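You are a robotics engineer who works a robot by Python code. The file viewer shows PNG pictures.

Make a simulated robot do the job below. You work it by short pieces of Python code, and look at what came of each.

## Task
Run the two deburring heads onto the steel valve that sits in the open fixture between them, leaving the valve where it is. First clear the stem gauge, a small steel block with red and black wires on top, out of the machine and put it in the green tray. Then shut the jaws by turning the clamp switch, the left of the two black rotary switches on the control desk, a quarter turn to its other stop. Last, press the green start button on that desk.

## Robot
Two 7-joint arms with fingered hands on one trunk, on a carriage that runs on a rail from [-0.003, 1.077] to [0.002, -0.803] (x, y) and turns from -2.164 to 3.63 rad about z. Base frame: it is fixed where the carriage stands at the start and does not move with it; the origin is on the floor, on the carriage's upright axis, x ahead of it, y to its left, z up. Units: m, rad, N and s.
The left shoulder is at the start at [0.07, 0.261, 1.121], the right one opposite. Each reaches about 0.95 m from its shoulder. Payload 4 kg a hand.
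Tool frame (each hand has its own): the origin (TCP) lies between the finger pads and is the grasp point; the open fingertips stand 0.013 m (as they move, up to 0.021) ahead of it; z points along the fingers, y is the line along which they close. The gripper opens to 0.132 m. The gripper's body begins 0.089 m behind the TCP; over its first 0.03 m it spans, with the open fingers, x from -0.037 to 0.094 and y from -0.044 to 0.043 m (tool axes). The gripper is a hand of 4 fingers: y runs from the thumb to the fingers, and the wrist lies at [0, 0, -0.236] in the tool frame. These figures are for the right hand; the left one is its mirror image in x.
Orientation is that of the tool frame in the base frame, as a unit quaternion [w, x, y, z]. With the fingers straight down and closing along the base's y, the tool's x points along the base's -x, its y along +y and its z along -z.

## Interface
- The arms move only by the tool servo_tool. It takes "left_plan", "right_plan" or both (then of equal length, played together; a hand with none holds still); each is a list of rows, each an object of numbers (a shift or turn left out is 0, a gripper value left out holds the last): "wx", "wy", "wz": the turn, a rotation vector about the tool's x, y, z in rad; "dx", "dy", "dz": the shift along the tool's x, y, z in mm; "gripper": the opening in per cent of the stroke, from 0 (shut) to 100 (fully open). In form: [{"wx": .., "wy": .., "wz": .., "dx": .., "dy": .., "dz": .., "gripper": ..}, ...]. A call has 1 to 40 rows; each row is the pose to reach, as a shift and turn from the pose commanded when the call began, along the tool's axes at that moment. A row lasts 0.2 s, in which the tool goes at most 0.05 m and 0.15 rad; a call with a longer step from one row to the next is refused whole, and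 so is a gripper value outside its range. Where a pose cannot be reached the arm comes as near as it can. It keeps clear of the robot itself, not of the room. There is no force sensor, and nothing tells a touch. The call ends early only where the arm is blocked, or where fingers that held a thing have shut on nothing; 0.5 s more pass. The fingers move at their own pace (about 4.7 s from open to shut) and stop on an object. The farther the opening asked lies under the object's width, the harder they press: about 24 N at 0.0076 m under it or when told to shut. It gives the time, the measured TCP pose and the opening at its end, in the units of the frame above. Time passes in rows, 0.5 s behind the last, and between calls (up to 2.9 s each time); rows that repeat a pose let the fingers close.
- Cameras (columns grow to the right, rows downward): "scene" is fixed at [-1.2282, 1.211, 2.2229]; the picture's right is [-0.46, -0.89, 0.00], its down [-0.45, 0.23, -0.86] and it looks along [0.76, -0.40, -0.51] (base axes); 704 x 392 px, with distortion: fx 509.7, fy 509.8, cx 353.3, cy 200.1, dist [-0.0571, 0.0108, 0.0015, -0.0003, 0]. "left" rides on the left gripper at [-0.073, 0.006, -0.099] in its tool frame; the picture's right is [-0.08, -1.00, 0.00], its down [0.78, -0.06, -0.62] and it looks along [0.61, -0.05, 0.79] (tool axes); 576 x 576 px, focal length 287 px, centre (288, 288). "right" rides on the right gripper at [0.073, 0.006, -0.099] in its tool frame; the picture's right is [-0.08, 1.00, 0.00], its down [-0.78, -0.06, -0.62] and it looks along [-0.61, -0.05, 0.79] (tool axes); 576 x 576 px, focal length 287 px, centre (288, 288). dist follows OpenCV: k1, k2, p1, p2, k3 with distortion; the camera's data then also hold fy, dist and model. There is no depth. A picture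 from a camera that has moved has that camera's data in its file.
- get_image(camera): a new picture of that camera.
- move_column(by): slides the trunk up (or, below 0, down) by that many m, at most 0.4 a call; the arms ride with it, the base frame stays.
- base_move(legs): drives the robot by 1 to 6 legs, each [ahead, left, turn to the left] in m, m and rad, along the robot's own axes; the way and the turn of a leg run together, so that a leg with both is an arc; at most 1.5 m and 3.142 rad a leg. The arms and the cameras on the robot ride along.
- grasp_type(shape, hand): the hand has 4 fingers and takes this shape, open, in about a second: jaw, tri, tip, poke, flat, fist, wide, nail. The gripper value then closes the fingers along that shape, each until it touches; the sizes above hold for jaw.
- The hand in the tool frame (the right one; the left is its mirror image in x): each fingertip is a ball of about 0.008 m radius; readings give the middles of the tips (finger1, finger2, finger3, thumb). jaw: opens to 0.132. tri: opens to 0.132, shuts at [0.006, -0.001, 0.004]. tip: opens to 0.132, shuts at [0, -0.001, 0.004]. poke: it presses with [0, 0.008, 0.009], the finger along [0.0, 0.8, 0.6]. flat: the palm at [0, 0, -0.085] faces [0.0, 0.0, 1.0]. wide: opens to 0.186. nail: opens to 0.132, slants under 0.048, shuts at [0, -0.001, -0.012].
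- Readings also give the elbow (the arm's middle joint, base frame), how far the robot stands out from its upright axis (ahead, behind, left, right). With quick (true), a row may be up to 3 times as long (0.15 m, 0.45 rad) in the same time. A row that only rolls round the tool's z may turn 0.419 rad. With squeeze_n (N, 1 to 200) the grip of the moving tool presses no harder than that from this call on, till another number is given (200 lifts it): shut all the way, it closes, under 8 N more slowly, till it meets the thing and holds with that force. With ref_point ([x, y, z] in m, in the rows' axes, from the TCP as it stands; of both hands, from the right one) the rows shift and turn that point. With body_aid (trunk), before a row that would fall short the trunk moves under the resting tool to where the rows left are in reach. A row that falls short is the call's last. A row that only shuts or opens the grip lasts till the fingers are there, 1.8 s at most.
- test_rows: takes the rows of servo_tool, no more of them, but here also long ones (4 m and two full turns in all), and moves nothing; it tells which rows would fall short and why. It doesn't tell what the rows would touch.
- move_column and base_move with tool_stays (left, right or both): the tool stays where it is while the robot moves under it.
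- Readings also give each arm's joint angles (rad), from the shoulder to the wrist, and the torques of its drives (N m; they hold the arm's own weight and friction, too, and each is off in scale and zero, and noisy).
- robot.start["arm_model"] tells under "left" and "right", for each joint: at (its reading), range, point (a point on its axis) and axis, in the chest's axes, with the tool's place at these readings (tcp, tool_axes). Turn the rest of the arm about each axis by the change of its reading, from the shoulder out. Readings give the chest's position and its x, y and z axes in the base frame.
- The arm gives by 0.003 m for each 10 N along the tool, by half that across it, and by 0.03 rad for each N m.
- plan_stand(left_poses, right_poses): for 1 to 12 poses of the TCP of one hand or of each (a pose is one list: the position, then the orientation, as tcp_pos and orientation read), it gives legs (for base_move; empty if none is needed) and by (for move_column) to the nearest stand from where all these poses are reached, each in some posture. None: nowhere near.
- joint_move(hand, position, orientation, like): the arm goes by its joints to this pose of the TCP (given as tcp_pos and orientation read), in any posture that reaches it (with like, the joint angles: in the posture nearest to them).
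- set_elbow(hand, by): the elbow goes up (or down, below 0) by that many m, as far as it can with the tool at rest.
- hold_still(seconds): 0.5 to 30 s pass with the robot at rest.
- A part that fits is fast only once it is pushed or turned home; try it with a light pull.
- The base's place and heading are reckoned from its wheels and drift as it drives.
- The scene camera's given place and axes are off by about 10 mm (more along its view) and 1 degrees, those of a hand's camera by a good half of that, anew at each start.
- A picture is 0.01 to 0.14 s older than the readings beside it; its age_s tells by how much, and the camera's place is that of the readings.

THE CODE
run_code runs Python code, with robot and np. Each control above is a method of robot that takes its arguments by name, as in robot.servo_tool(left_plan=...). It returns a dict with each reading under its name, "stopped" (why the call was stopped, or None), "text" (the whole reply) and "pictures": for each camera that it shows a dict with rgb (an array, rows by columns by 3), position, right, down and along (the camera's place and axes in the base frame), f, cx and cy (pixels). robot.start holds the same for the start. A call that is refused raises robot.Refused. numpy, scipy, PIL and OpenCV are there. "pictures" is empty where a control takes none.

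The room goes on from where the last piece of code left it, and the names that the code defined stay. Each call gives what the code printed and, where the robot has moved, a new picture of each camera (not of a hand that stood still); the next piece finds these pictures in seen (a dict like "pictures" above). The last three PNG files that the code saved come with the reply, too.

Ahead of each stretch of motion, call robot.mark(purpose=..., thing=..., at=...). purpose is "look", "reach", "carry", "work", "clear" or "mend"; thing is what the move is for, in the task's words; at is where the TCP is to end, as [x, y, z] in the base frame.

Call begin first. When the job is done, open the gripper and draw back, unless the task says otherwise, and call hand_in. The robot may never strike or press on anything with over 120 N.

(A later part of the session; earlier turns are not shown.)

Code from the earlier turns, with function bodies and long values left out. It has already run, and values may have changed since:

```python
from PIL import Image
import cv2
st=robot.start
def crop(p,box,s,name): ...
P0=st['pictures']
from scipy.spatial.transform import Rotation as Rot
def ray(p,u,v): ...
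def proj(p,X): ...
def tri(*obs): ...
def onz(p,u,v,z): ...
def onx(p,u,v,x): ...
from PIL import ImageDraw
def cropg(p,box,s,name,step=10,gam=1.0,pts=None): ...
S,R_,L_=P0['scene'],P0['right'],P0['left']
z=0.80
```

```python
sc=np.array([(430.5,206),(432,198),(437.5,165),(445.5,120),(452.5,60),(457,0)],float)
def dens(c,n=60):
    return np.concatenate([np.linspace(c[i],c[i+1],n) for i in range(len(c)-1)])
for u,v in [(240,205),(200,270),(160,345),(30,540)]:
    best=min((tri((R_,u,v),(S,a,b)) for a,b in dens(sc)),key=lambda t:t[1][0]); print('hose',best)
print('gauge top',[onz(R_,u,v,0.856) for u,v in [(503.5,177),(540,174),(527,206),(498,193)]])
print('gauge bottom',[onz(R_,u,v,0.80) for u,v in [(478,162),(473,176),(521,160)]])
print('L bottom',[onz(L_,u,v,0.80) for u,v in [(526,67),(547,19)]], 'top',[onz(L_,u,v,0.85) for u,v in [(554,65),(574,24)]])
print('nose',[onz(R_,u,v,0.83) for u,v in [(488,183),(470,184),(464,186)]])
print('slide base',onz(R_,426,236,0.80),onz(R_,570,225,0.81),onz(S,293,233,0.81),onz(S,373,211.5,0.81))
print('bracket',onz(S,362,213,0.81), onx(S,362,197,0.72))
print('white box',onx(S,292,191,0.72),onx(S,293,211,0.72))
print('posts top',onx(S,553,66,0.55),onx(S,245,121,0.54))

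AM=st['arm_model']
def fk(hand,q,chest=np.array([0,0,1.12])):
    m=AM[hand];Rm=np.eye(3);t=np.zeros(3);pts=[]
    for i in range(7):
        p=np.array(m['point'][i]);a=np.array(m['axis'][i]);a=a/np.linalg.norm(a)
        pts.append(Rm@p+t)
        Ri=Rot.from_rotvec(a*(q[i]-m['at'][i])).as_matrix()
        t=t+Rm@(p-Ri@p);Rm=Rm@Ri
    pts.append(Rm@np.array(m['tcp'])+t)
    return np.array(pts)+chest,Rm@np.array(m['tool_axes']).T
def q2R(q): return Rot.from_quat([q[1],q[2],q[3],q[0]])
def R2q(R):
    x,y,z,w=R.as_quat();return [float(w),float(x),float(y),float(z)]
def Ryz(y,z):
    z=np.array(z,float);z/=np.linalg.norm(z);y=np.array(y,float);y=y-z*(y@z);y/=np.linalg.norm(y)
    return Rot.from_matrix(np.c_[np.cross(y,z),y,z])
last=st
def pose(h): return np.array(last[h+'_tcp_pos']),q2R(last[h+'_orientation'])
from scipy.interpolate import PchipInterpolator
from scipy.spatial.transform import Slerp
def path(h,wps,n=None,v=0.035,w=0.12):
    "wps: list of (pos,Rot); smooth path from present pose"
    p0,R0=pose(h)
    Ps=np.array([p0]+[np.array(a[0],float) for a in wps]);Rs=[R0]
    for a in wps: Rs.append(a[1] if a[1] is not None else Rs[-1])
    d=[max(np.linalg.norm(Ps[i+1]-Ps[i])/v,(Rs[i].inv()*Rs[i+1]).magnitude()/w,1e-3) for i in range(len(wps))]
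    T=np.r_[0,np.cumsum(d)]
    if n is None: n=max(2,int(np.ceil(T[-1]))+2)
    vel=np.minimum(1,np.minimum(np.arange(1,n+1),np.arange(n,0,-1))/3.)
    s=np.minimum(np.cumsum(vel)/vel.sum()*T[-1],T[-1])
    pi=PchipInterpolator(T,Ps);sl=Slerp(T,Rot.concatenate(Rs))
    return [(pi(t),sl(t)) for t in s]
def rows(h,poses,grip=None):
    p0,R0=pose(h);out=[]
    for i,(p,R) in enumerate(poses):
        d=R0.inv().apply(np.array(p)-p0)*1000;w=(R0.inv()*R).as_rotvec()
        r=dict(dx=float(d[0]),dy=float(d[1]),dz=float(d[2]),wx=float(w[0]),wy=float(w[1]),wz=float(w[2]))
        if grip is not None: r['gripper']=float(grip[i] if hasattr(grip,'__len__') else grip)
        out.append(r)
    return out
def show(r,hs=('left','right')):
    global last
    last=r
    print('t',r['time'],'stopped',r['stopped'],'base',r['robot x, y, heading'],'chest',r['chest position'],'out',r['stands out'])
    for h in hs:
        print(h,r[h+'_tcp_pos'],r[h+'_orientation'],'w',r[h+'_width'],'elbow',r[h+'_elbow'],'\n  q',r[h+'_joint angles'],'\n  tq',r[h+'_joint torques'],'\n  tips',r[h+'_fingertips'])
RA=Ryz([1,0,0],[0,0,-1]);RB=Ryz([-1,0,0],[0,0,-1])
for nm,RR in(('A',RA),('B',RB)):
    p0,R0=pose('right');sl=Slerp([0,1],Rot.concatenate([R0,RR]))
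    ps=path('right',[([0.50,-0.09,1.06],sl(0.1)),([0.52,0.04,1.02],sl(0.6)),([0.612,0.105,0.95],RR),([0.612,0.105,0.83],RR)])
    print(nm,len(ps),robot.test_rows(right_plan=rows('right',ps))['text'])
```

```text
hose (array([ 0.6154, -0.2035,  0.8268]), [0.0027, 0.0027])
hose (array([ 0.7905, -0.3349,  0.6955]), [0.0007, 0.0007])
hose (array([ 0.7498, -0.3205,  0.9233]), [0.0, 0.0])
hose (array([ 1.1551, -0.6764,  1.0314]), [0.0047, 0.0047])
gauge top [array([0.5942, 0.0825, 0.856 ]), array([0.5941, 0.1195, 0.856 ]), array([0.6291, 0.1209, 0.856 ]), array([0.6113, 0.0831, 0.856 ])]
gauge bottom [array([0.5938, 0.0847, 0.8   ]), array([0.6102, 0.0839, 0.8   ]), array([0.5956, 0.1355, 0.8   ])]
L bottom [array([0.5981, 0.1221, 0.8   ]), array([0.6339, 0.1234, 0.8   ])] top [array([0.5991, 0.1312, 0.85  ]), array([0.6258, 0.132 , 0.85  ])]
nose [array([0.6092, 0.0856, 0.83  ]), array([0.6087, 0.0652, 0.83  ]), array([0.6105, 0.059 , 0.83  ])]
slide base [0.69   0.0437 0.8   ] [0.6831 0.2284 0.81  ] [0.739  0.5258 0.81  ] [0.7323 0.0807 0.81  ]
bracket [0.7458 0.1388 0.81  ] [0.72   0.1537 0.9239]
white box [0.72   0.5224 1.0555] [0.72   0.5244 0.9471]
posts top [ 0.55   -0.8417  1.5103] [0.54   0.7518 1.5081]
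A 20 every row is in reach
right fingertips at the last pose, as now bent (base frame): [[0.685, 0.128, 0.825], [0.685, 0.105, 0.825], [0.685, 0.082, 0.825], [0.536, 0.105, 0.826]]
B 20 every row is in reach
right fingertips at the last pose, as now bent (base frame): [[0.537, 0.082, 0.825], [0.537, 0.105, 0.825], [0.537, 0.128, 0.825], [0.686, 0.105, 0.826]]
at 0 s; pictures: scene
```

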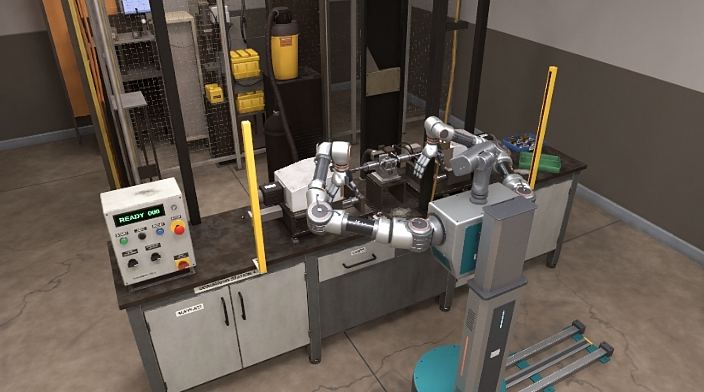

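```python
from scipy.optimize import least_squares
uv=np.array([(124.5,284.8),(195.5,265.2),(181.2,194.2),(104.2,213.2)])
for zb in (0.83,0.86,0.9):
    def corners(a):
        x,y,w,h,t,yaw=a
        Rz=Rot.from_rotvec([0,0,yaw]);ey=Rz.apply([0,-1,0]);eu=Rz.apply([np.sin(t),0,np.cos(t)])
        o=np.array([x,y,zb]);return np.array([o,o+w*ey,o+w*ey+h*eu,o+h*eu])
    f=least_squares(lambda a:np.r_[np.ravel([proj(S,c) for c in corners(a)]-uv),a[5]*20],[0.63,1.32,0.3,0.35,0.3,0])
    C=corners(f.x);n=np.cross(C[1]-C[0],C[3]-C[0]);n/=np.linalg.norm(n)
    print(zb,f.x.round(3),f.fun.round(1),n.round(3))
    for nm,(u,v) in dict(sw=(132.3,262.5),sw2=(155,256),green=(123.3,240.3),black=(141.5,235.5)).items():
        o,d=ray(S,u,v);print('  ',nm,(o+d*((C[0]-o)@n)/(d@n)).round(3))
cropg(S,(110,225,170,275),18,'a.png',10)
```

```text
0.83 [0.675 1.311 0.299 0.351 0.044 0.006] [ 0.4  0.2  0.1 -0.4 -0.   0.5 -0.4 -0.4  0.1] [-0.999 -0.006  0.044]
   sw [0.679 1.26  0.928]
   sw2 [0.68  1.167 0.93 ]
   green [0.684 1.27  1.041]
   black [0.685 1.199 1.042]
0.86 [0.634 1.309 0.293 0.344 0.044 0.006] [ 0.4  0.2  0.1 -0.4 -0.   0.5 -0.4 -0.4  0.1] [-0.999 -0.006  0.044]
   sw [0.638 1.259 0.956]
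   sw2 [0.639 1.168 0.957]
   green [0.643 1.269 1.066]
   black [0.643 1.199 1.067]
0.9 [0.579 1.306 0.284 0.334 0.044 0.006] [ 0.4  0.2  0.1 -0.4 -0.   0.5 -0.4 -0.4  0.1] [-0.999 -0.006  0.044]
   sw [0.583 1.257 0.993]
   sw2 [0.584 1.169 0.995]
   green [0.588 1.267 1.1  ]
   black [0.589 1.199 1.101]
at 0 s; pictures: a.png
```

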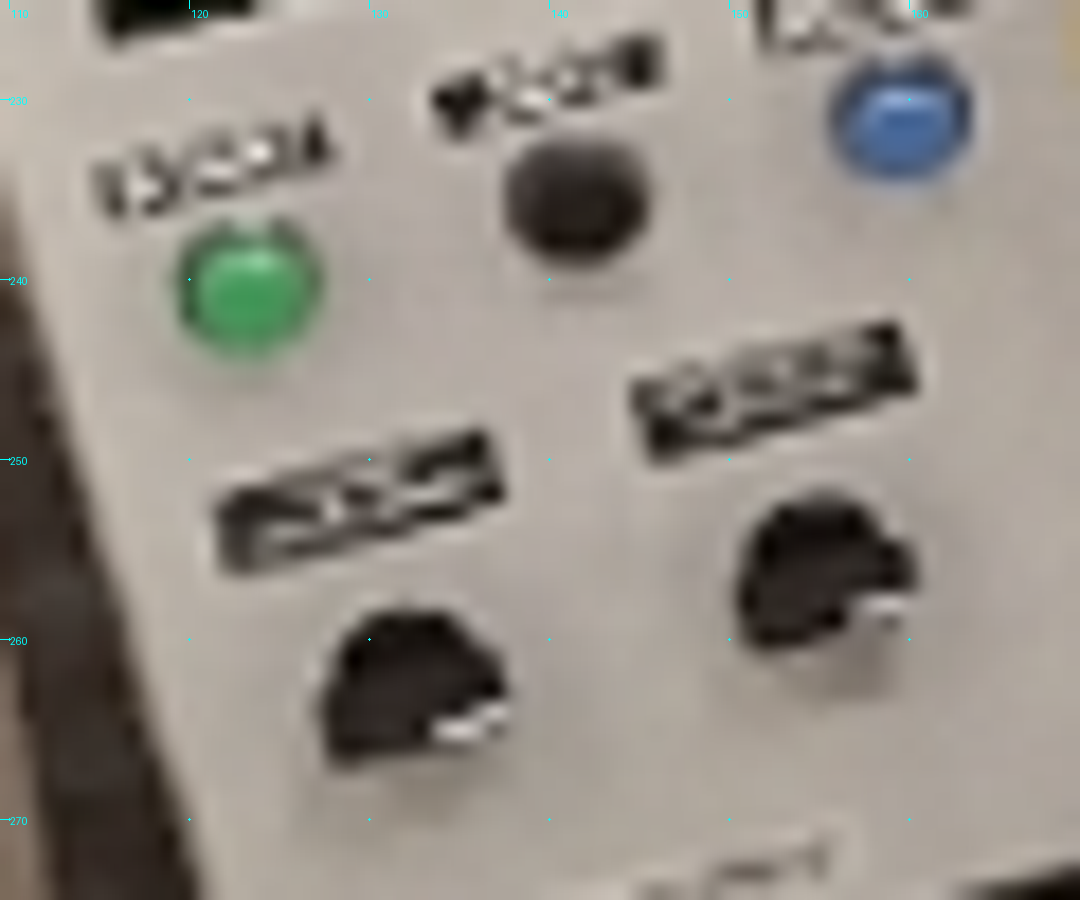

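```python
p0,R0=pose('right');sl=Slerp([0,1],Rot.concatenate([R0,RA]))
pr=path('right',[([0.52,-0.07,1.06],sl(0.12)),([0.535,0.04,1.02],sl(0.62)),([0.613,0.104,0.925],RA)])
n=len(pr)
pl=path('left',[([0.37,0.41,0.98],None)],n=n)
g=np.interp(np.arange(n),[0,n-4],[97,55])
robot.mark(purpose='reach',thing='stem gauge',at=[0.613,0.104,0.925])
r=robot.servo_tool(right_plan=rows('right',pr,g),left_plan=rows('left',pl));show(r)
```

```text
t 3.7 stopped None base [0.0007, 0.0024, -0.009] chest [-0.0002, -0.0006, 1.119] out [0.684, 0.219, 1.287, 1.013]
left [0.369, 0.4083, 0.981] [0.0, 0.001, 1.0, 0.0] w 0.132 elbow [0.1352, 0.6306, 1.1334] 
  q [1.688, 1.475, -1.4, 2.103, -1.412, 1.812, -0.922] 
  tq [9.64, -3.54, 7.15, -2.4, 1.09, 0.37, 0.17] 
  tips [[-0.0235, 0.0742, 0.0048], [-0.0011, 0.0732, 0.0056], [0.0226, 0.0744, 0.0053], [-0.0004, -0.0758, 0.0048]]
right [0.613, 0.1036, 0.9251] [-0.003, 0.709, 0.705, -0.001] w 0.0714 elbow [0.4336, -0.1878, 1.1774] 
  q [1.738, -0.113, -1.689, 1.197, 1.78, -1.504, 1.297] 
  tq [25.28, 2.63, 8.23, -0.88, -1.04, 0.25, 0.12] 
  tips [[0.0231, 0.045, 0.004], [0.0003, 0.0439, 0.005], [-0.0229, 0.0438, 0.0048], [0.0002, -0.0464, 0.004]]
at 4 s; pictures: scene, right, left
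```

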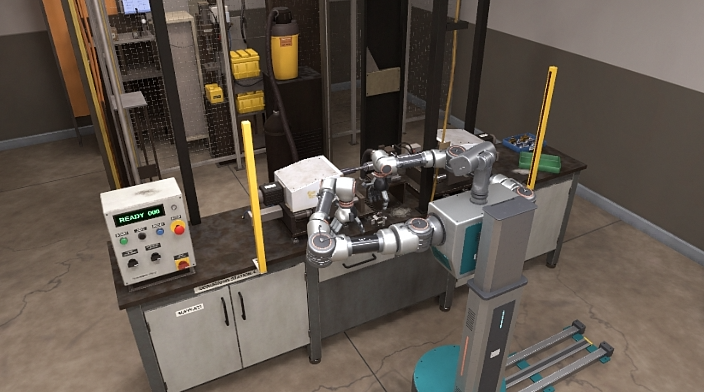

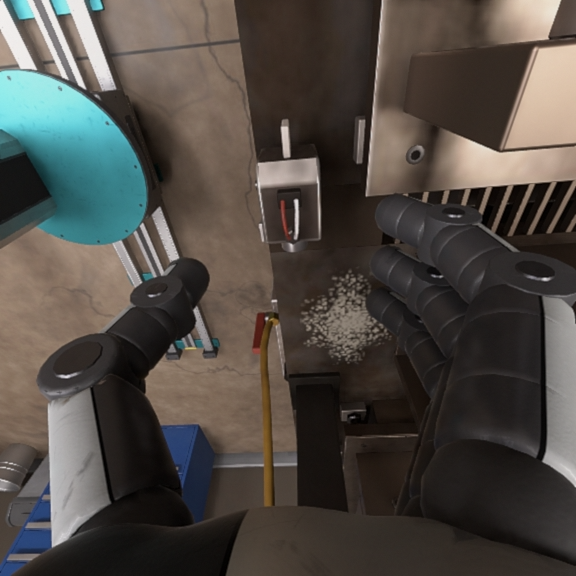

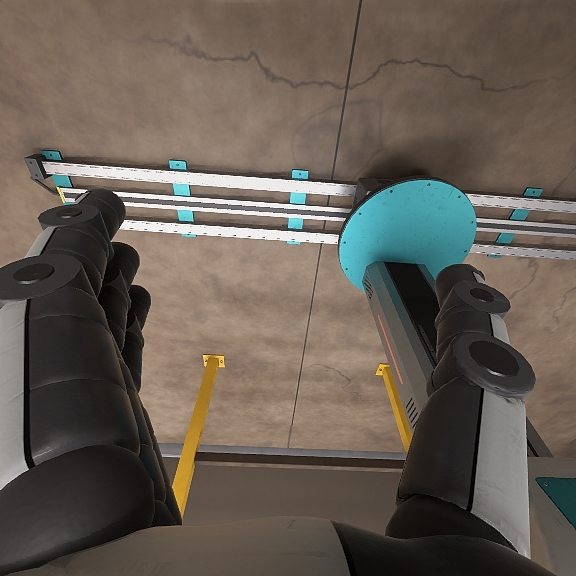

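```python
R1=seen['right'];S1=seen['scene']
cropg(R1,(235,110,345,265),7,'a.png',10,gam=0.7)
cropg(S1,(330,120,520,240),7,'b.png',20,gam=0.7)
print(R1['position'])
```

```text
[0.6193 0.1775 1.0219]
at 4 s; pictures: a.png, b.png
```

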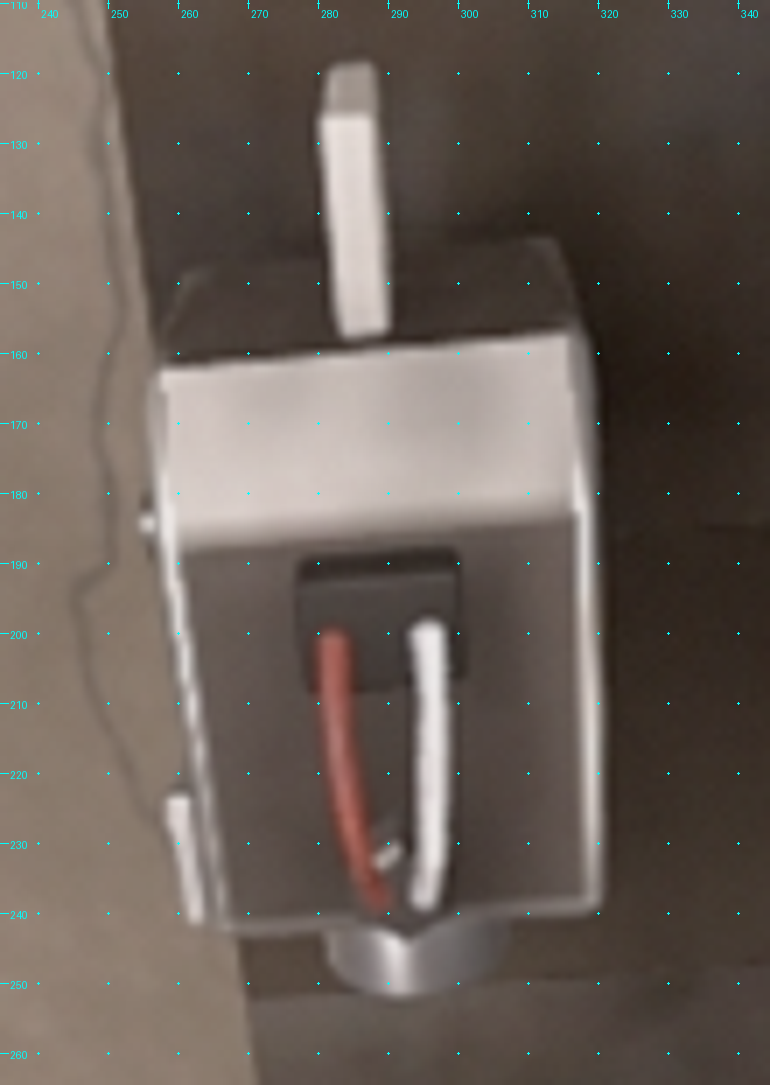

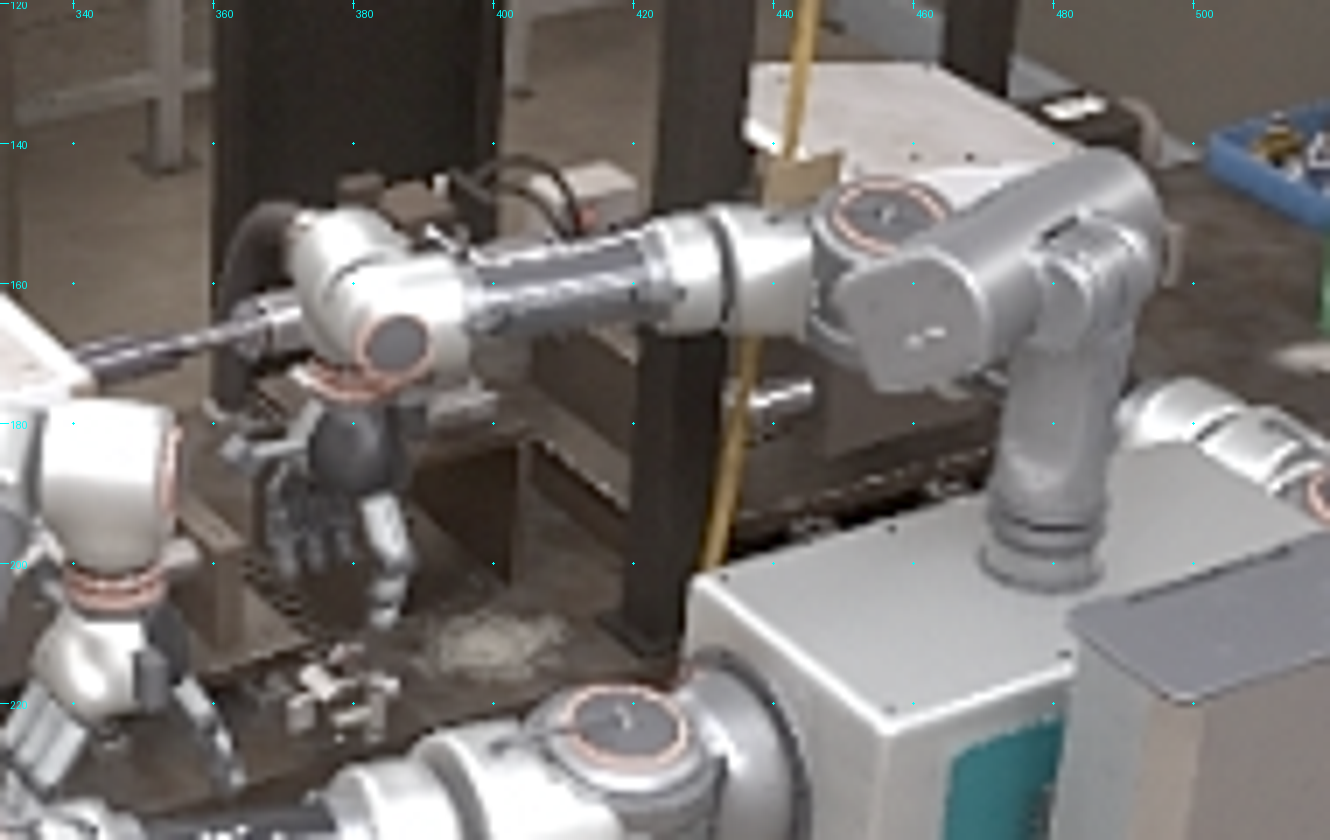

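```python
print('conn',tri((R1,282,200),(R_,534,190.5)),tri((R1,296,199),(R_,530,197.5)))
print('corner',tri((R1,266.5,242),(R_,503.5,177)),tri((R1,259,188),(R_,540,174.5)),tri((R1,317,183.5),(R_,527,206)))
print('tab',tri((R1,280.5,126),(R_,551,183)))
def unwarp(p,o,ex,ey,W,H,res,gam=0.8):
    us,vs=np.meshgrid(np.arange(W),np.arange(H))
    X=np.array(o)+us[...,None]*res*np.array(ex)+vs[...,None]*res*np.array(ey)
    d=X-p['position'];z=d@p['along']
    mx=(p['cx']+p['f']*(d@p['right'])/z).astype(np.float32);my=(p['cy']+p['f']*(d@p['down'])/z).astype(np.float32)
    a=cv2.remap(p['rgb'],mx,my,cv2.INTER_CUBIC)
    return Image.fromarray((255*(a/255.)**gam).astype(np.uint8))
unwarp(R_,[0.594,0.145,0.87],[0,-1,0],[0,0,-1],700,750,0.0001,1.3).save('a.png')
cropg(S1,(330,125,450,235),10,'b.png',20,gam=0.7)
cropg(S1,(190,130,350,290),7,'c.png',20,gam=0.7)
for z in(0.85,0.9,1.0,1.1):print(onz(S,413,150,z),onz(S,394,155,z))
```

```text
conn (array([0.6096, 0.1164, 0.8613]), [0.0003, 0.0003]) (array([0.6176, 0.1162, 0.8606]), [0.0003, 0.0003])
corner (array([0.596 , 0.0852, 0.8521]), [0.0004, 0.0004]) (array([0.5961, 0.1217, 0.8533]), [0.0006, 0.0006]) (array([0.6301, 0.122 , 0.8546]), [0.0004, 0.0004])
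tab (array([0.6115, 0.1503, 0.839 ]), [0.0001, 0.0001])
[ 1.2012 -0.4714  0.85  ] [ 1.1938 -0.3263  0.85  ]
[ 1.1127 -0.4101  0.9   ] [ 1.1056 -0.2703  0.9   ]
[ 0.9358 -0.2876  1.    ] [ 0.9292 -0.1583  1.    ]
[ 0.7588 -0.165   1.1   ] [ 0.7528 -0.0464  1.1   ]
at 4 s; pictures: a.png, b.png, c.png
```

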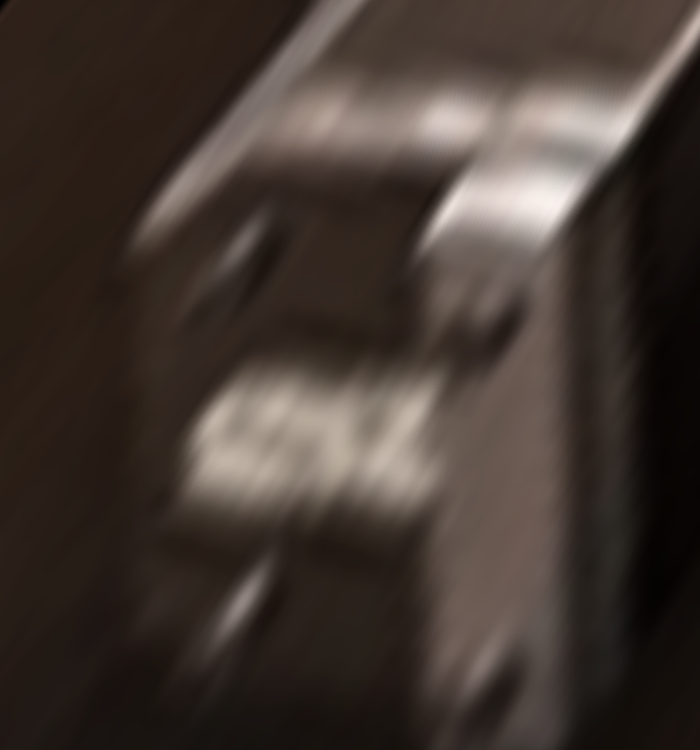

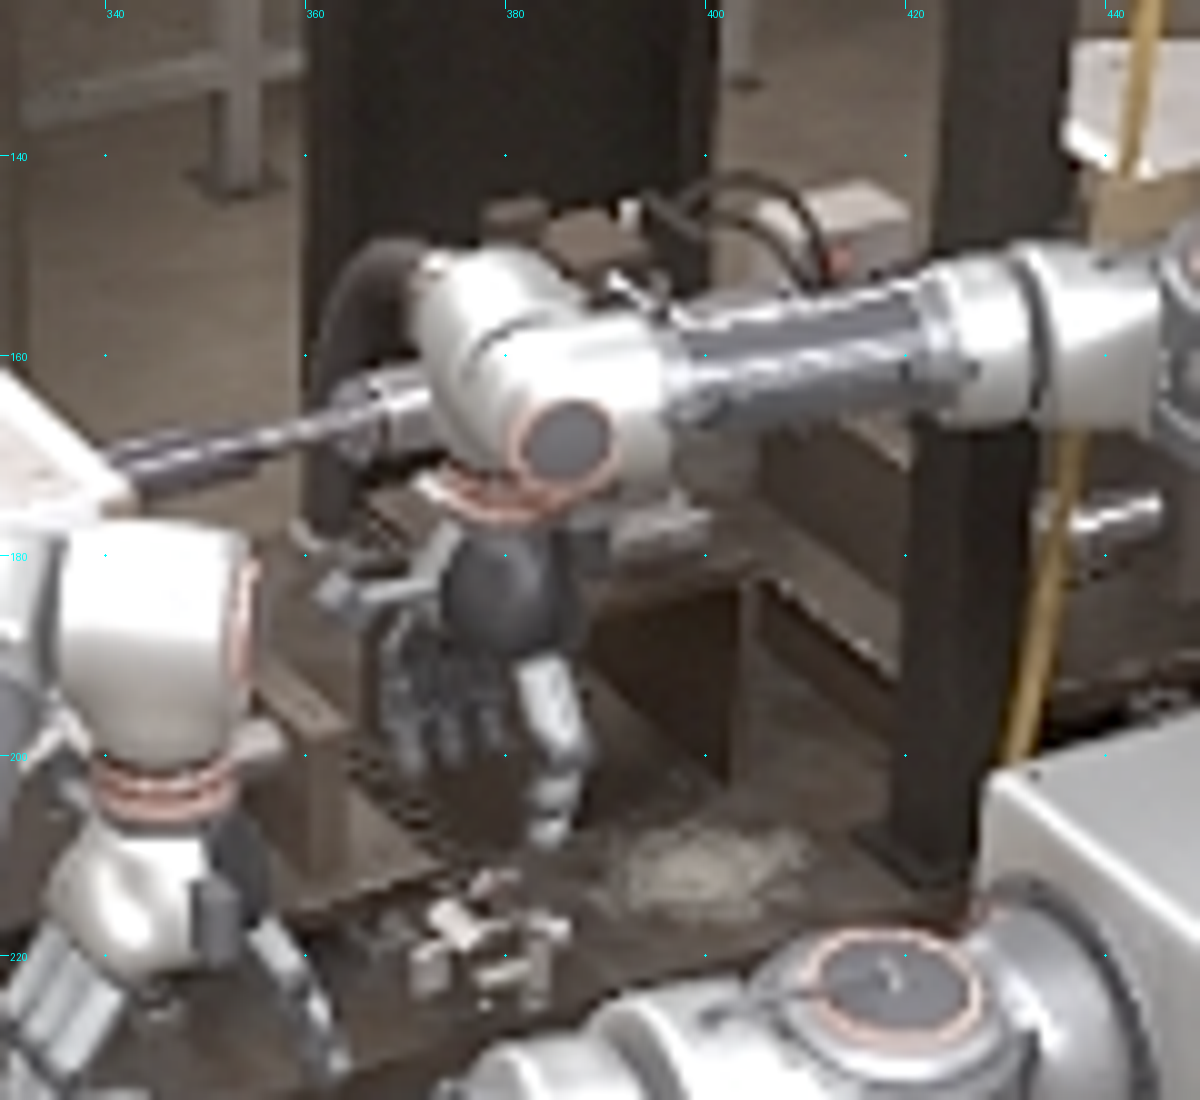

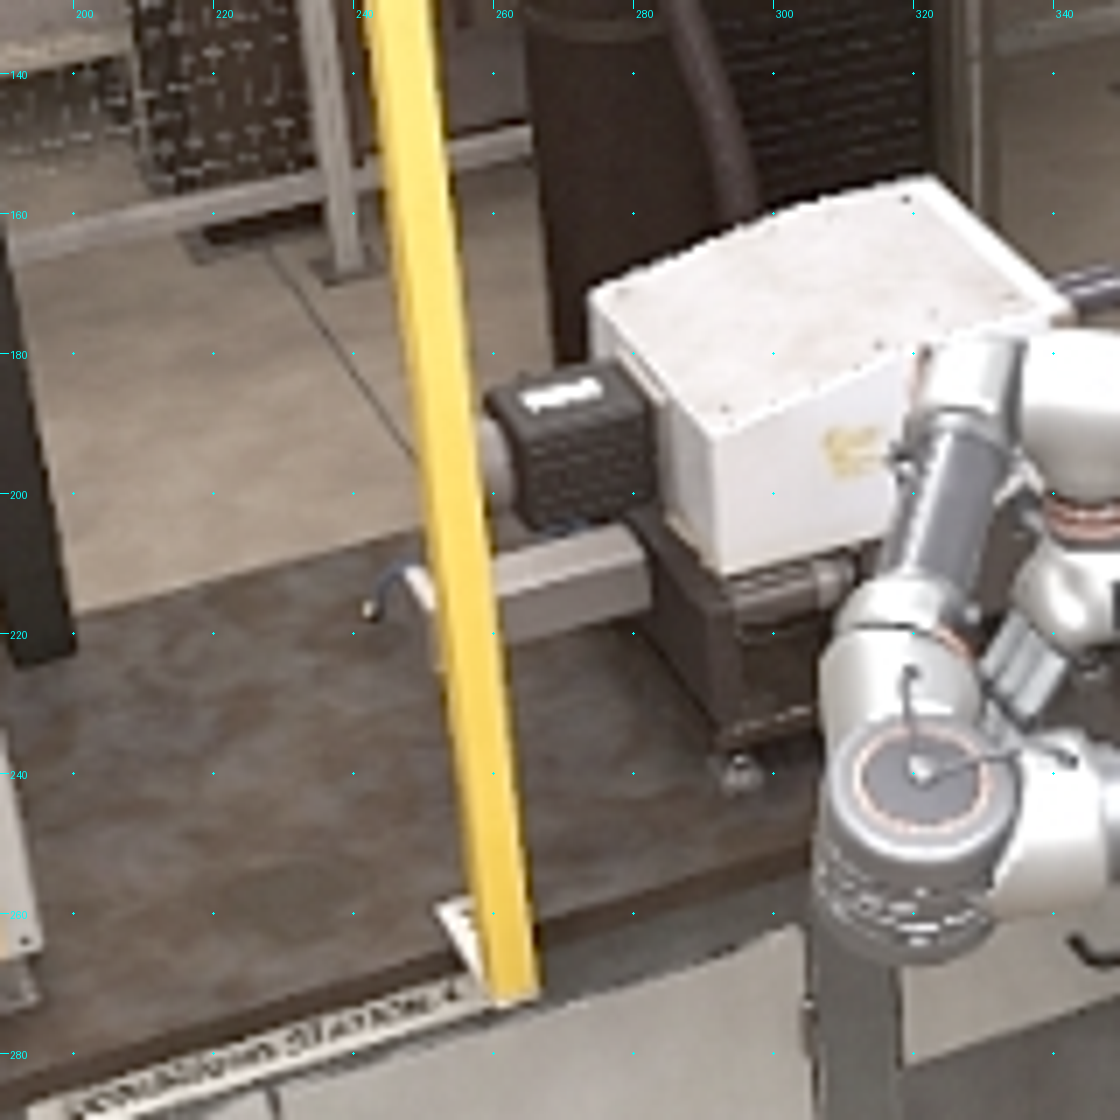

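```python
G=[0.614,0.1072,0.833]
pr=path('right',[(G,RA)],n=6)
g=[55,54,52,50,48,46]
pr+= [pr[-1]]; g+=[18]
robot.mark(purpose='reach',thing='stem gauge',at=G)
r=robot.servo_tool(right_plan=rows('right',pr,g));show(r,('right',))
```

```text
t 6.2 stopped None base [0.0007, 0.0024, -0.009] chest [-0.0018, 0.0017, 1.1205] out [0.673, 0.219, 1.287, 1.013]
right [0.6106, 0.1079, 0.8339] [0.007, 0.704, 0.71, 0.008] w 0.0359 elbow [0.4356, -0.183, 1.1299] 
  q [1.613, -0.122, -1.789, 1.218, 1.67, -1.372, 1.321] 
  tq [22.78, 2.88, 6.61, -2.88, -1.91, 0.6, 0.08] 
  tips [[0.0226, 0.0214, 0.0035], [0.0006, 0.022, 0.0038], [-0.0233, 0.0243, 0.0042], [0.0002, -0.0278, 0.0034]]
at 6 s; pictures: scene, right
```

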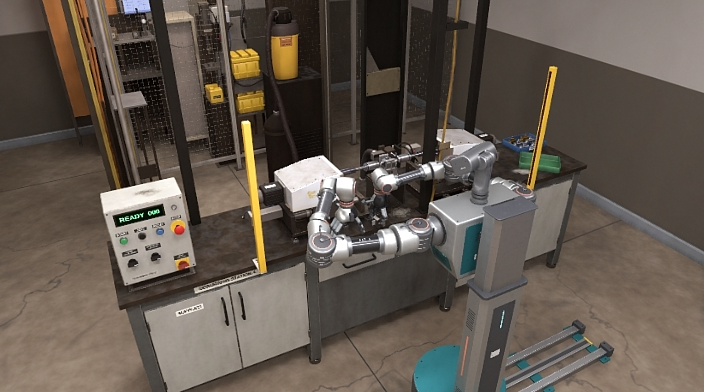

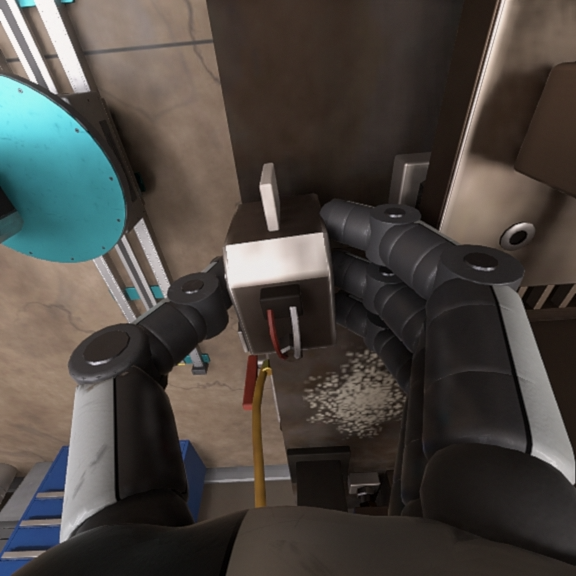

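```python
R2=seen['right']
cmd={'right':(np.array(G),RA),'left':(np.array([0.37,0.41,0.98]),Ryz([0,1,0],[0,0,-1]))}
def pose(h): return cmd[h]
def meas(h): return np.array(last[h+'_tcp_pos']),q2R(last[h+'_orientation'])
def go(h,ps,g=None,**k):
    r=robot.servo_tool(**{h+'_plan':rows(h,ps,g)},**k);show(r,(h,))
    cmd[h]=(np.array(ps[-1][0]),ps[-1][1]) if r['stopped'] is None else meas(h)
    if r['stopped']: print(r['text'])
    return r
pr=path('right',[([0.612,0.107,0.885],RA),([0.50,0.07,0.95],RA),([0.41,-0.10,0.96],RA),([0.40,-0.31,0.96],RA)],v=0.034)
t=robot.test_rows(right_plan=rows('right',pr))['text'];print(len(pr),t)
if t.startswith('every'):
    robot.mark(purpose='carry',thing='stem gauge',at=[0.40,-0.31,0.96])
    r=go('right',pr)
```

```text
20 every row is in reach
right fingertips at the last pose, as now bent (base frame): [[0.422, -0.288, 0.956], [0.423, -0.311, 0.956], [0.426, -0.334, 0.956], [0.374, -0.311, 0.957]]
t 11.0 stopped None base [0.0007, 0.0025, -0.009] chest [-0.0004, -0.0004, 1.1208] out [0.47, 0.219, 1.287, 1.013]
right [0.4011, -0.3133, 0.9593] [0.002, 0.703, 0.711, 0.001] w 0.0343 elbow [0.19, -0.5593, 1.3077] 
  q [2.691, 0.974, -2.555, 2.506, 1.941, -1.183, 1.155] 
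  tq [13.52, -9.9, 8.49, -3.47, -1.37, 0.14, 0.15] 
  tips [[0.0237, 0.0217, 0.0053], [-0.0002, 0.0233, 0.0047], [-0.0233, 0.0243, 0.0042], [0.0002, -0.0278, 0.0034]]
at 11 s; pictures: scene, right
```

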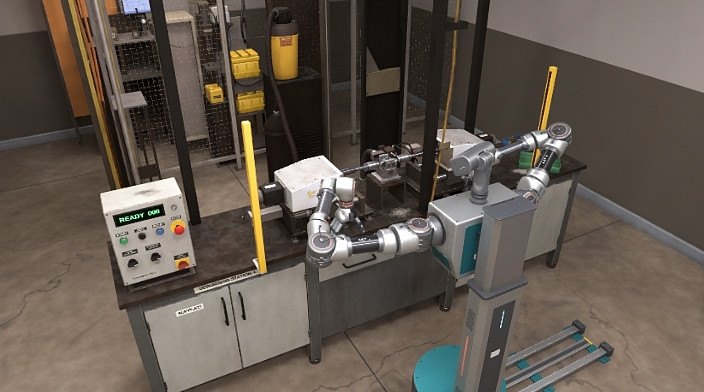

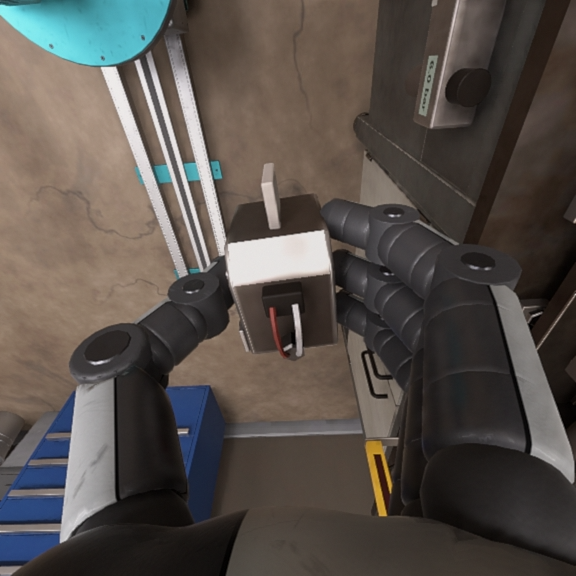

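```python
R3=seen['right'];S3=seen['scene']
print('post',tri((R3,366,441),(S,529.5,189.5)), onz(R3,366,441,0.8),onz(R3,383,440,0.8))
print('edge',onz(R3,576,15,0.8),onz(R3,490,235,0.8))
print('cabinet',onz(R3,208,386,0),onz(R3,224,420,0),onz(R3,78,385,0),tri((R3,208,386),(R1,199,425)))
print('wall',onz(R3,290,422,0))
print('red lever',tri((R1,256,340),(R_,268,112)))
cropg(S3,(340,130,440,230),11,'a.png',20,gam=0.7)
```

```text
post (array([ 0.5175, -0.8087,  0.8151]), [0.0041, 0.0041]) [ 0.5212 -0.834   0.8   ] [ 0.5542 -0.8323  0.8   ]
edge [ 0.5973 -0.226   0.8   ] [ 0.5999 -0.3871  0.8   ]
cabinet [-0.208  -1.8263  0.    ] [-0.1945 -2.2611  0.    ] [-1.0259 -1.7546  0.    ] (array([-0.2111, -1.8495, -0.0132]), [0.0056, 0.0056])
wall [ 0.2855 -2.3271  0.    ]
red lever (array([ 0.5349, -0.1683,  0.7084]), [0.0027, 0.0027])
at 11 s; pictures: a.png
```

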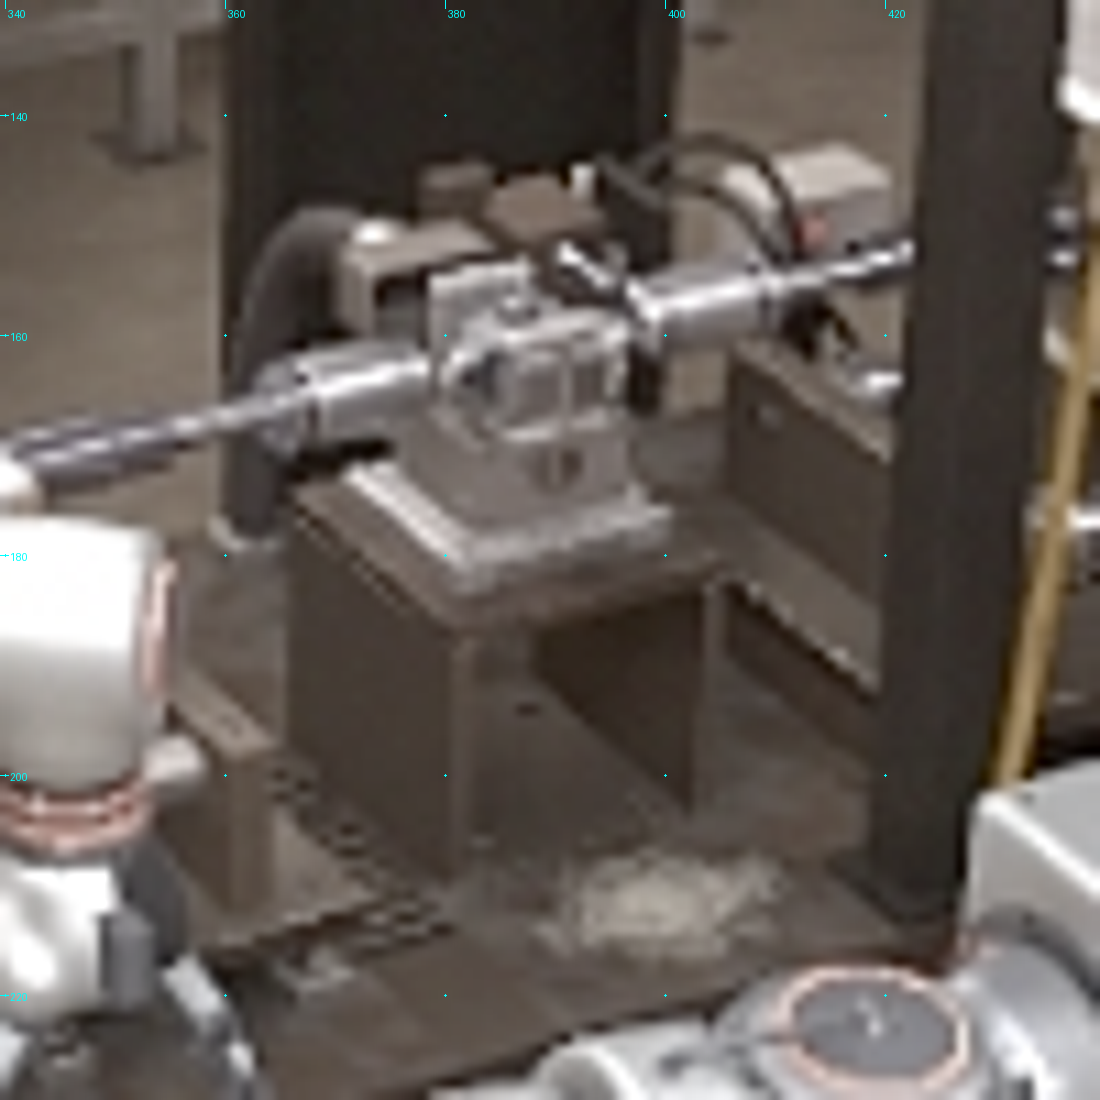

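```python
robot.mark(purpose='carry',thing='stem gauge',at=[0.40,-1.10,0.96])
r=robot.base_move(legs=[[0,-0.79,0]]);show(r)
```

```text
t 15.1 stopped None base [0.0032, -0.7741, -0.005] chest [0.0024, -0.776, 1.1203] out [0.47, 0.219, 2.062, 0.639]
left [0.372, -0.368, 0.981] [0.0, 0.001, 1.0, 0.001] w 0.132 elbow [0.1384, -0.1463, 1.1329] 
  q [1.688, 1.475, -1.4, 2.105, -1.412, 1.812, -0.922] 
  tq [8.96, -2.9, 6.83, -2.27, 1.02, 0.28, 0.16] 
  tips [[-0.0235, 0.0742, 0.0048], [-0.0011, 0.0732, 0.0056], [0.0226, 0.0744, 0.0053], [-0.0004, -0.0758, 0.0048]]
right [0.4029, -1.0898, 0.9598] [0.003, 0.705, 0.709, 0.002] w 0.0344 elbow [0.1923, -1.3337, 1.3124] 
  q [2.69, 0.974, -2.553, 2.506, 1.941, -1.185, 1.157] 
  tq [14.24, -10.47, 8.63, -3.55, -1.34, 0.2, 0.14] 
  tips [[0.0237, 0.0217, 0.0053], [-0.0002, 0.0233, 0.0047], [-0.0229, 0.0248, 0.005], [0.0002, -0.0278, 0.0034]]
at 15 s; pictures: scene, right, left
```

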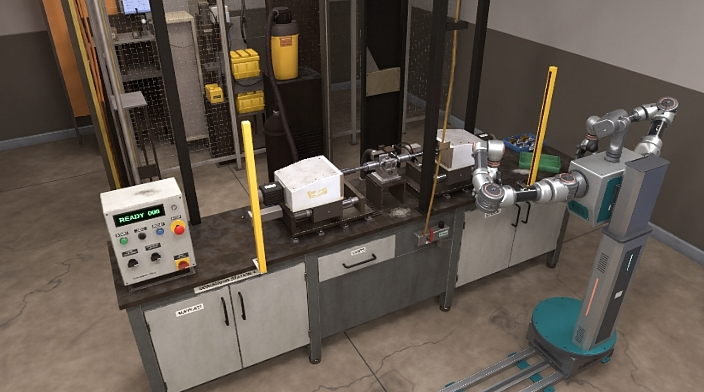

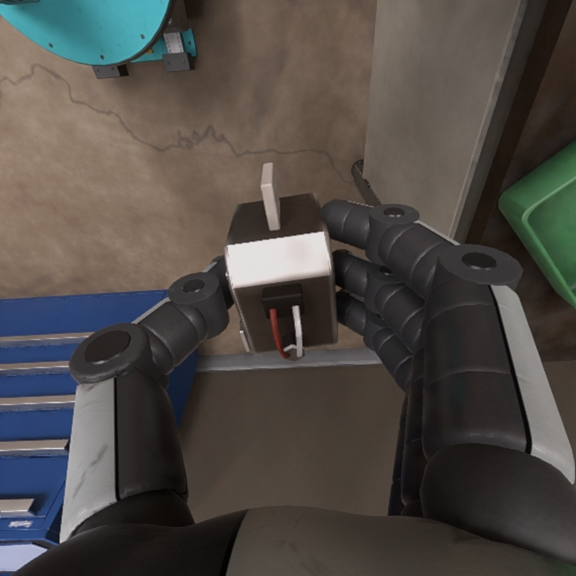

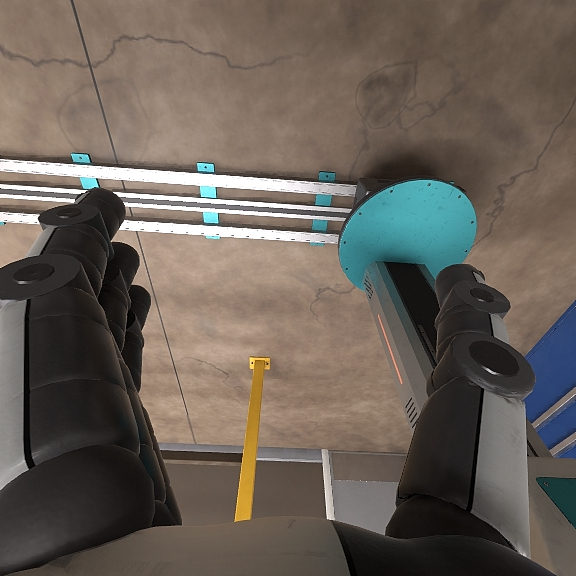

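```python
R4=seen['right'];S4=seen['scene']
print('tray corner',tri((R4,499,200),(S,559.5,167.5)))
for z in (0.835,0.845):print([onz(R4,u,v,z) for u,v in[(496,199),(576,139),(576,315)]])
print('edge',onz(R4,572,20,0.8),onz(R4,487,235,0.8))
cropg(S4,(250,120,500,260),5.5,'a.png',20,gam=0.7)
```

```text
tray corner (array([ 0.5658, -1.0992,  0.8605]), [0.0125, 0.0125])
[array([ 0.5676, -1.1119,  0.835 ]), array([ 0.6077, -1.0716,  0.835 ]), array([ 0.7011, -1.249 ,  0.835 ])]
[array([ 0.5604, -1.1075,  0.845 ]), array([ 0.5987, -1.069 ,  0.845 ]), array([ 0.6879, -1.2385,  0.845 ])]
edge [ 0.5975 -1.0063  0.8   ] [ 0.5976 -1.1644  0.8   ]
at 15 s; pictures: a.png
```

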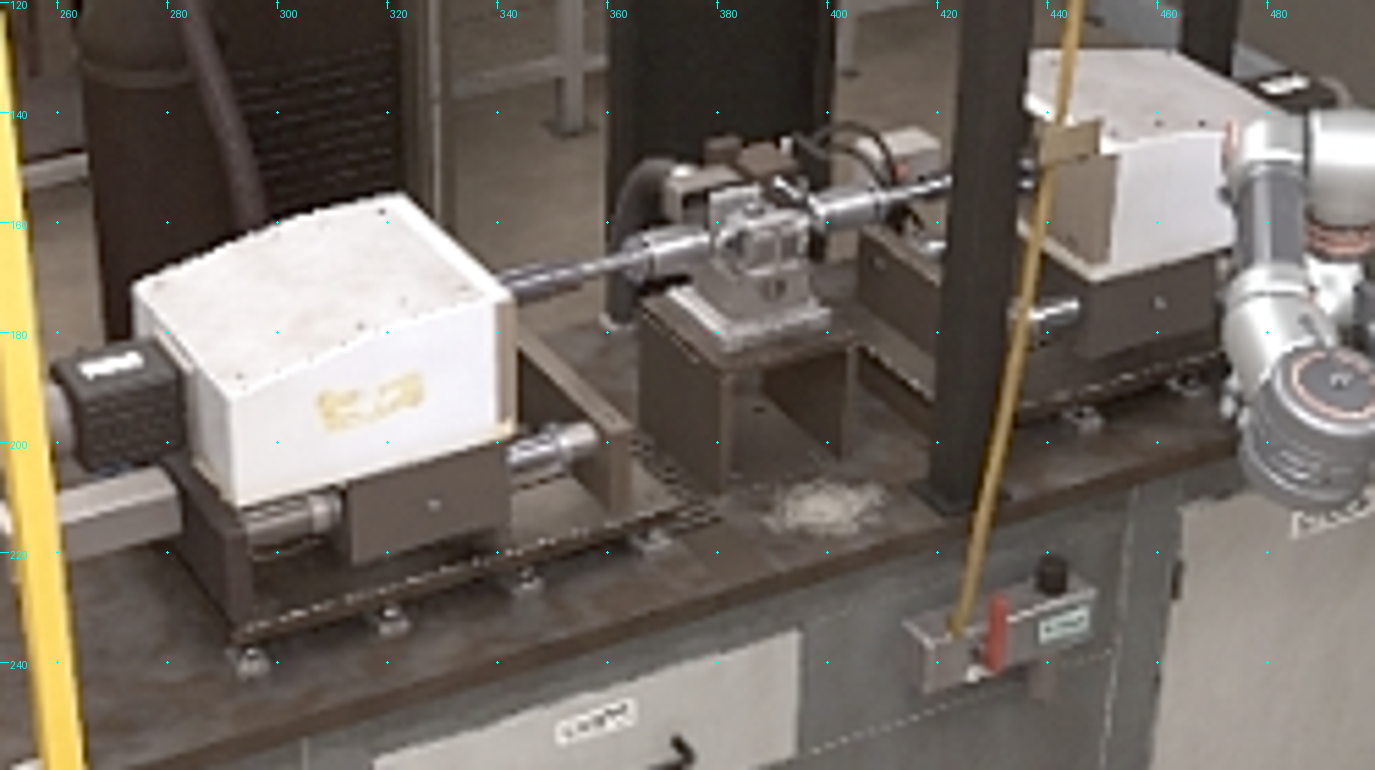

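```python
cmd['right']=(np.array([0.402,-1.0865,0.96]),RA)
cmd['left']=(np.array([0.372,-0.3665,0.98]),cmd['left'][1])
pr=path('right',[([0.62,-1.087,0.94],RA),([0.71,-1.088,0.895],RA)])
robot.mark(purpose='carry',thing='stem gauge',at=[0.71,-1.088,0.895])
r=go('right',pr)
```

```text
t 18.4 stopped None base [0.0033, -0.7737, -0.005] chest [0.0041, -0.7743, 1.1198] out [0.773, 0.219, 2.062, 0.51]
right [0.7123, -1.089, 0.8965] [0.003, 0.705, 0.709, 0.0] w 0.0344 elbow [0.3944, -1.2019, 1.2067] 
  q [1.883, 0.531, -2.101, 1.286, 1.937, -1.307, 0.627] 
  tq [29.71, -2.22, 9.46, -3.72, -1.24, 0.07, 0.07] 
  tips [[0.0237, 0.0217, 0.0053], [-0.0002, 0.0233, 0.0047], [-0.0226, 0.024, 0.0049], [0.0002, -0.0278, 0.0034]]
at 18 s; pictures: scene, right
```

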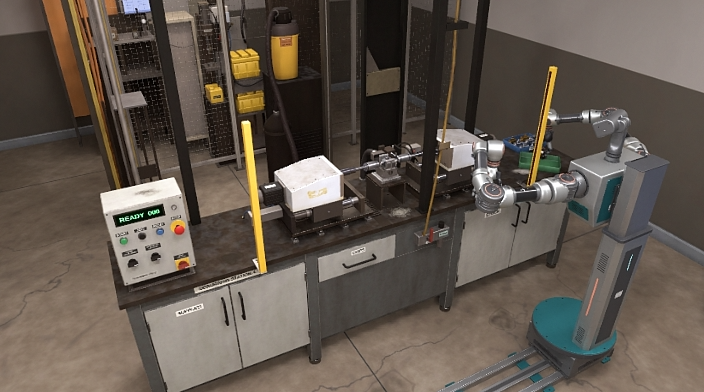

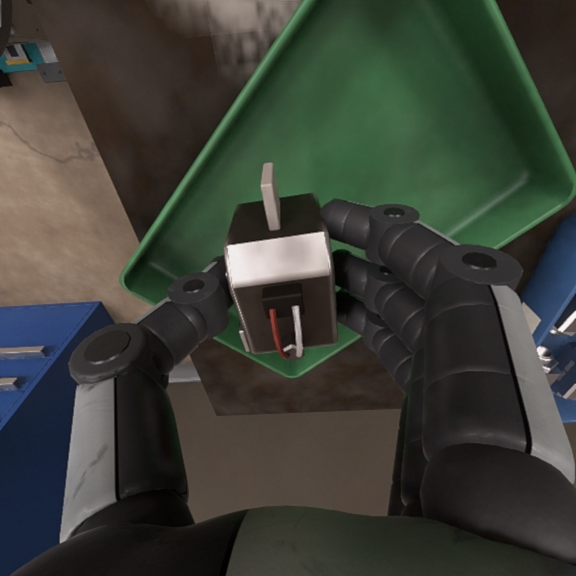

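```python
R5=seen['right']
c=tri((R4,499,200),(R5,120,279));print(c)
z=c[0][2]
print([onz(R5,u,v,z) for u,v in[(118,279),(291,379),(580,194),(303,0),(497,0)]])
for z in (0.803,0.81):print([onz(R5,u,v,z) for u,v in[(530,178),(450,228)]])
print('edge',onz(R5,40,20,0.8),onz(R5,135,232,0.8),onz(R5,216,415,0.8))
```

```text
(array([ 0.5845, -1.1262,  0.8197]), [0.0061, 0.0061])
[array([ 0.5816, -1.1334,  0.8197]), array([ 0.7024, -1.2699,  0.8197]), array([ 0.8915, -1.0913,  0.8197]), array([ 0.725 , -0.9948,  0.8197]), array([ 0.8083, -1.0006,  0.8197])]
[array([ 0.8699, -1.0853,  0.803 ]), array([ 0.8278, -1.1179,  0.803 ])]
[array([ 0.8643, -1.0828,  0.81  ]), array([ 0.8237, -1.1141,  0.81  ])]
edge [ 0.5968 -0.9905  0.8   ] [ 0.5975 -1.1059  0.8   ] [ 0.5978 -1.3711  0.8   ]
at 18 s; pictures: none, as the robot has not moved
```

```python
T=[0.731,-1.098,0.8355]
pr=path('right',[([0.729,-1.097,0.86],RA),(T,RA)],n=7)
robot.mark(purpose='carry',thing='stem gauge',at=T)
r=go('right',pr)
```

```text
t 20.2 stopped None base [0.0033, -0.7737, -0.005] chest [0.0016, -0.7736, 1.1195] out [0.793, 0.218, 2.062, 0.493]
right [0.7316, -1.0983, 0.8388] [0.003, 0.705, 0.709, 0.0] w 0.0344 elbow [0.4122, -1.1844, 1.166] 
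  q [1.749, 0.483, -2.079, 1.136, 1.899, -1.262, 0.553] 
  tq [28.46, -0.12, 7.66, -2.31, -1.19, 0.38, 0.13] 
  tips [[0.0232, 0.0207, 0.0037], [0.0002, 0.0219, 0.0048], [-0.0226, 0.024, 0.0049], [-0.0001, -0.0275, 0.0033]]
at 20 s; pictures: scene, right
```

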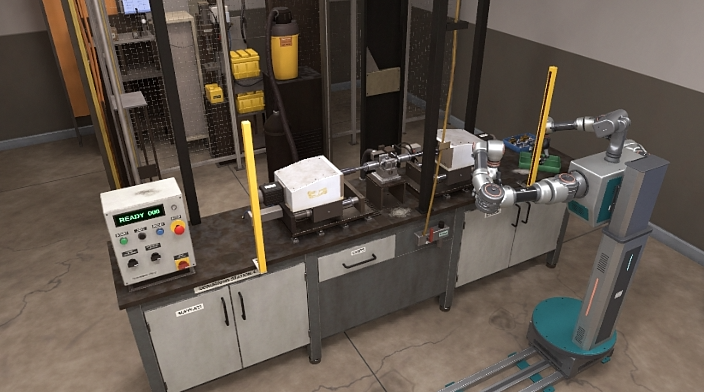

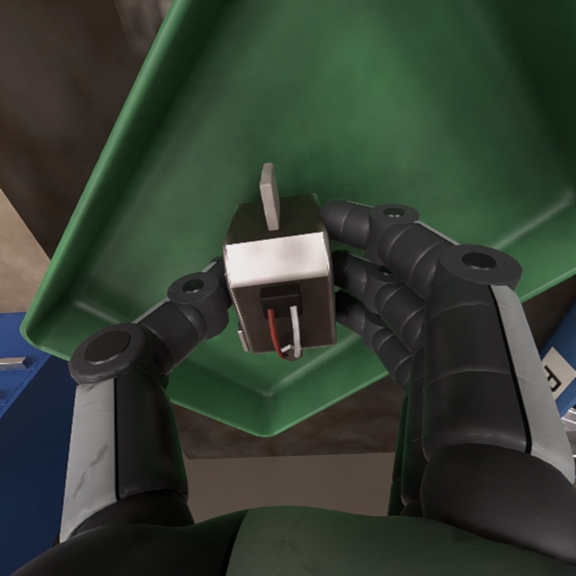

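```python
E=[0.40,-1.15,0.96]
pr=path('right',[([0.729,-1.098,0.90],RA),([0.65,-1.11,0.95],RA),(E,RA)])
pr=[(np.array(T),RA)]+pr
t=robot.test_rows(right_plan=rows('right',pr,50))['text'];print(len(pr),t)
if t.startswith('every'):
    robot.mark(purpose='clear',thing='stem gauge',at=E)
    r=go('right',pr,50)
    cropg(seen['scene'],(495,125,585,190),12,'a.png',10,gam=0.8)
```

```text
15 every row is in reach
right fingertips at the last pose, as now bent (base frame): [[0.422, -1.128, 0.956], [0.423, -1.151, 0.955], [0.425, -1.174, 0.955], [0.373, -1.151, 0.957]]
t 25.2 stopped None base [0.0033, -0.7737, -0.005] chest [0.0022, -0.775, 1.1214] out [0.471, 0.218, 2.062, 0.692]
right [0.4016, -1.1523, 0.9602] [0.003, 0.705, 0.709, -0.001] w 0.065 elbow [0.1573, -1.393, 1.185] 
  q [2.34, 1.354, -2.117, 2.466, 1.824, -1.587, 1.059] 
  tq [10.65, -9.1, 7.77, -0.98, -1.09, 0.13, 0.12] 
  tips [[0.023, 0.0403, 0.0053], [0.0001, 0.0402, 0.0058], [-0.0232, 0.0413, 0.0045], [-0.0004, -0.0422, 0.0023]]
at 25 s; pictures: scene, right, a.png
```

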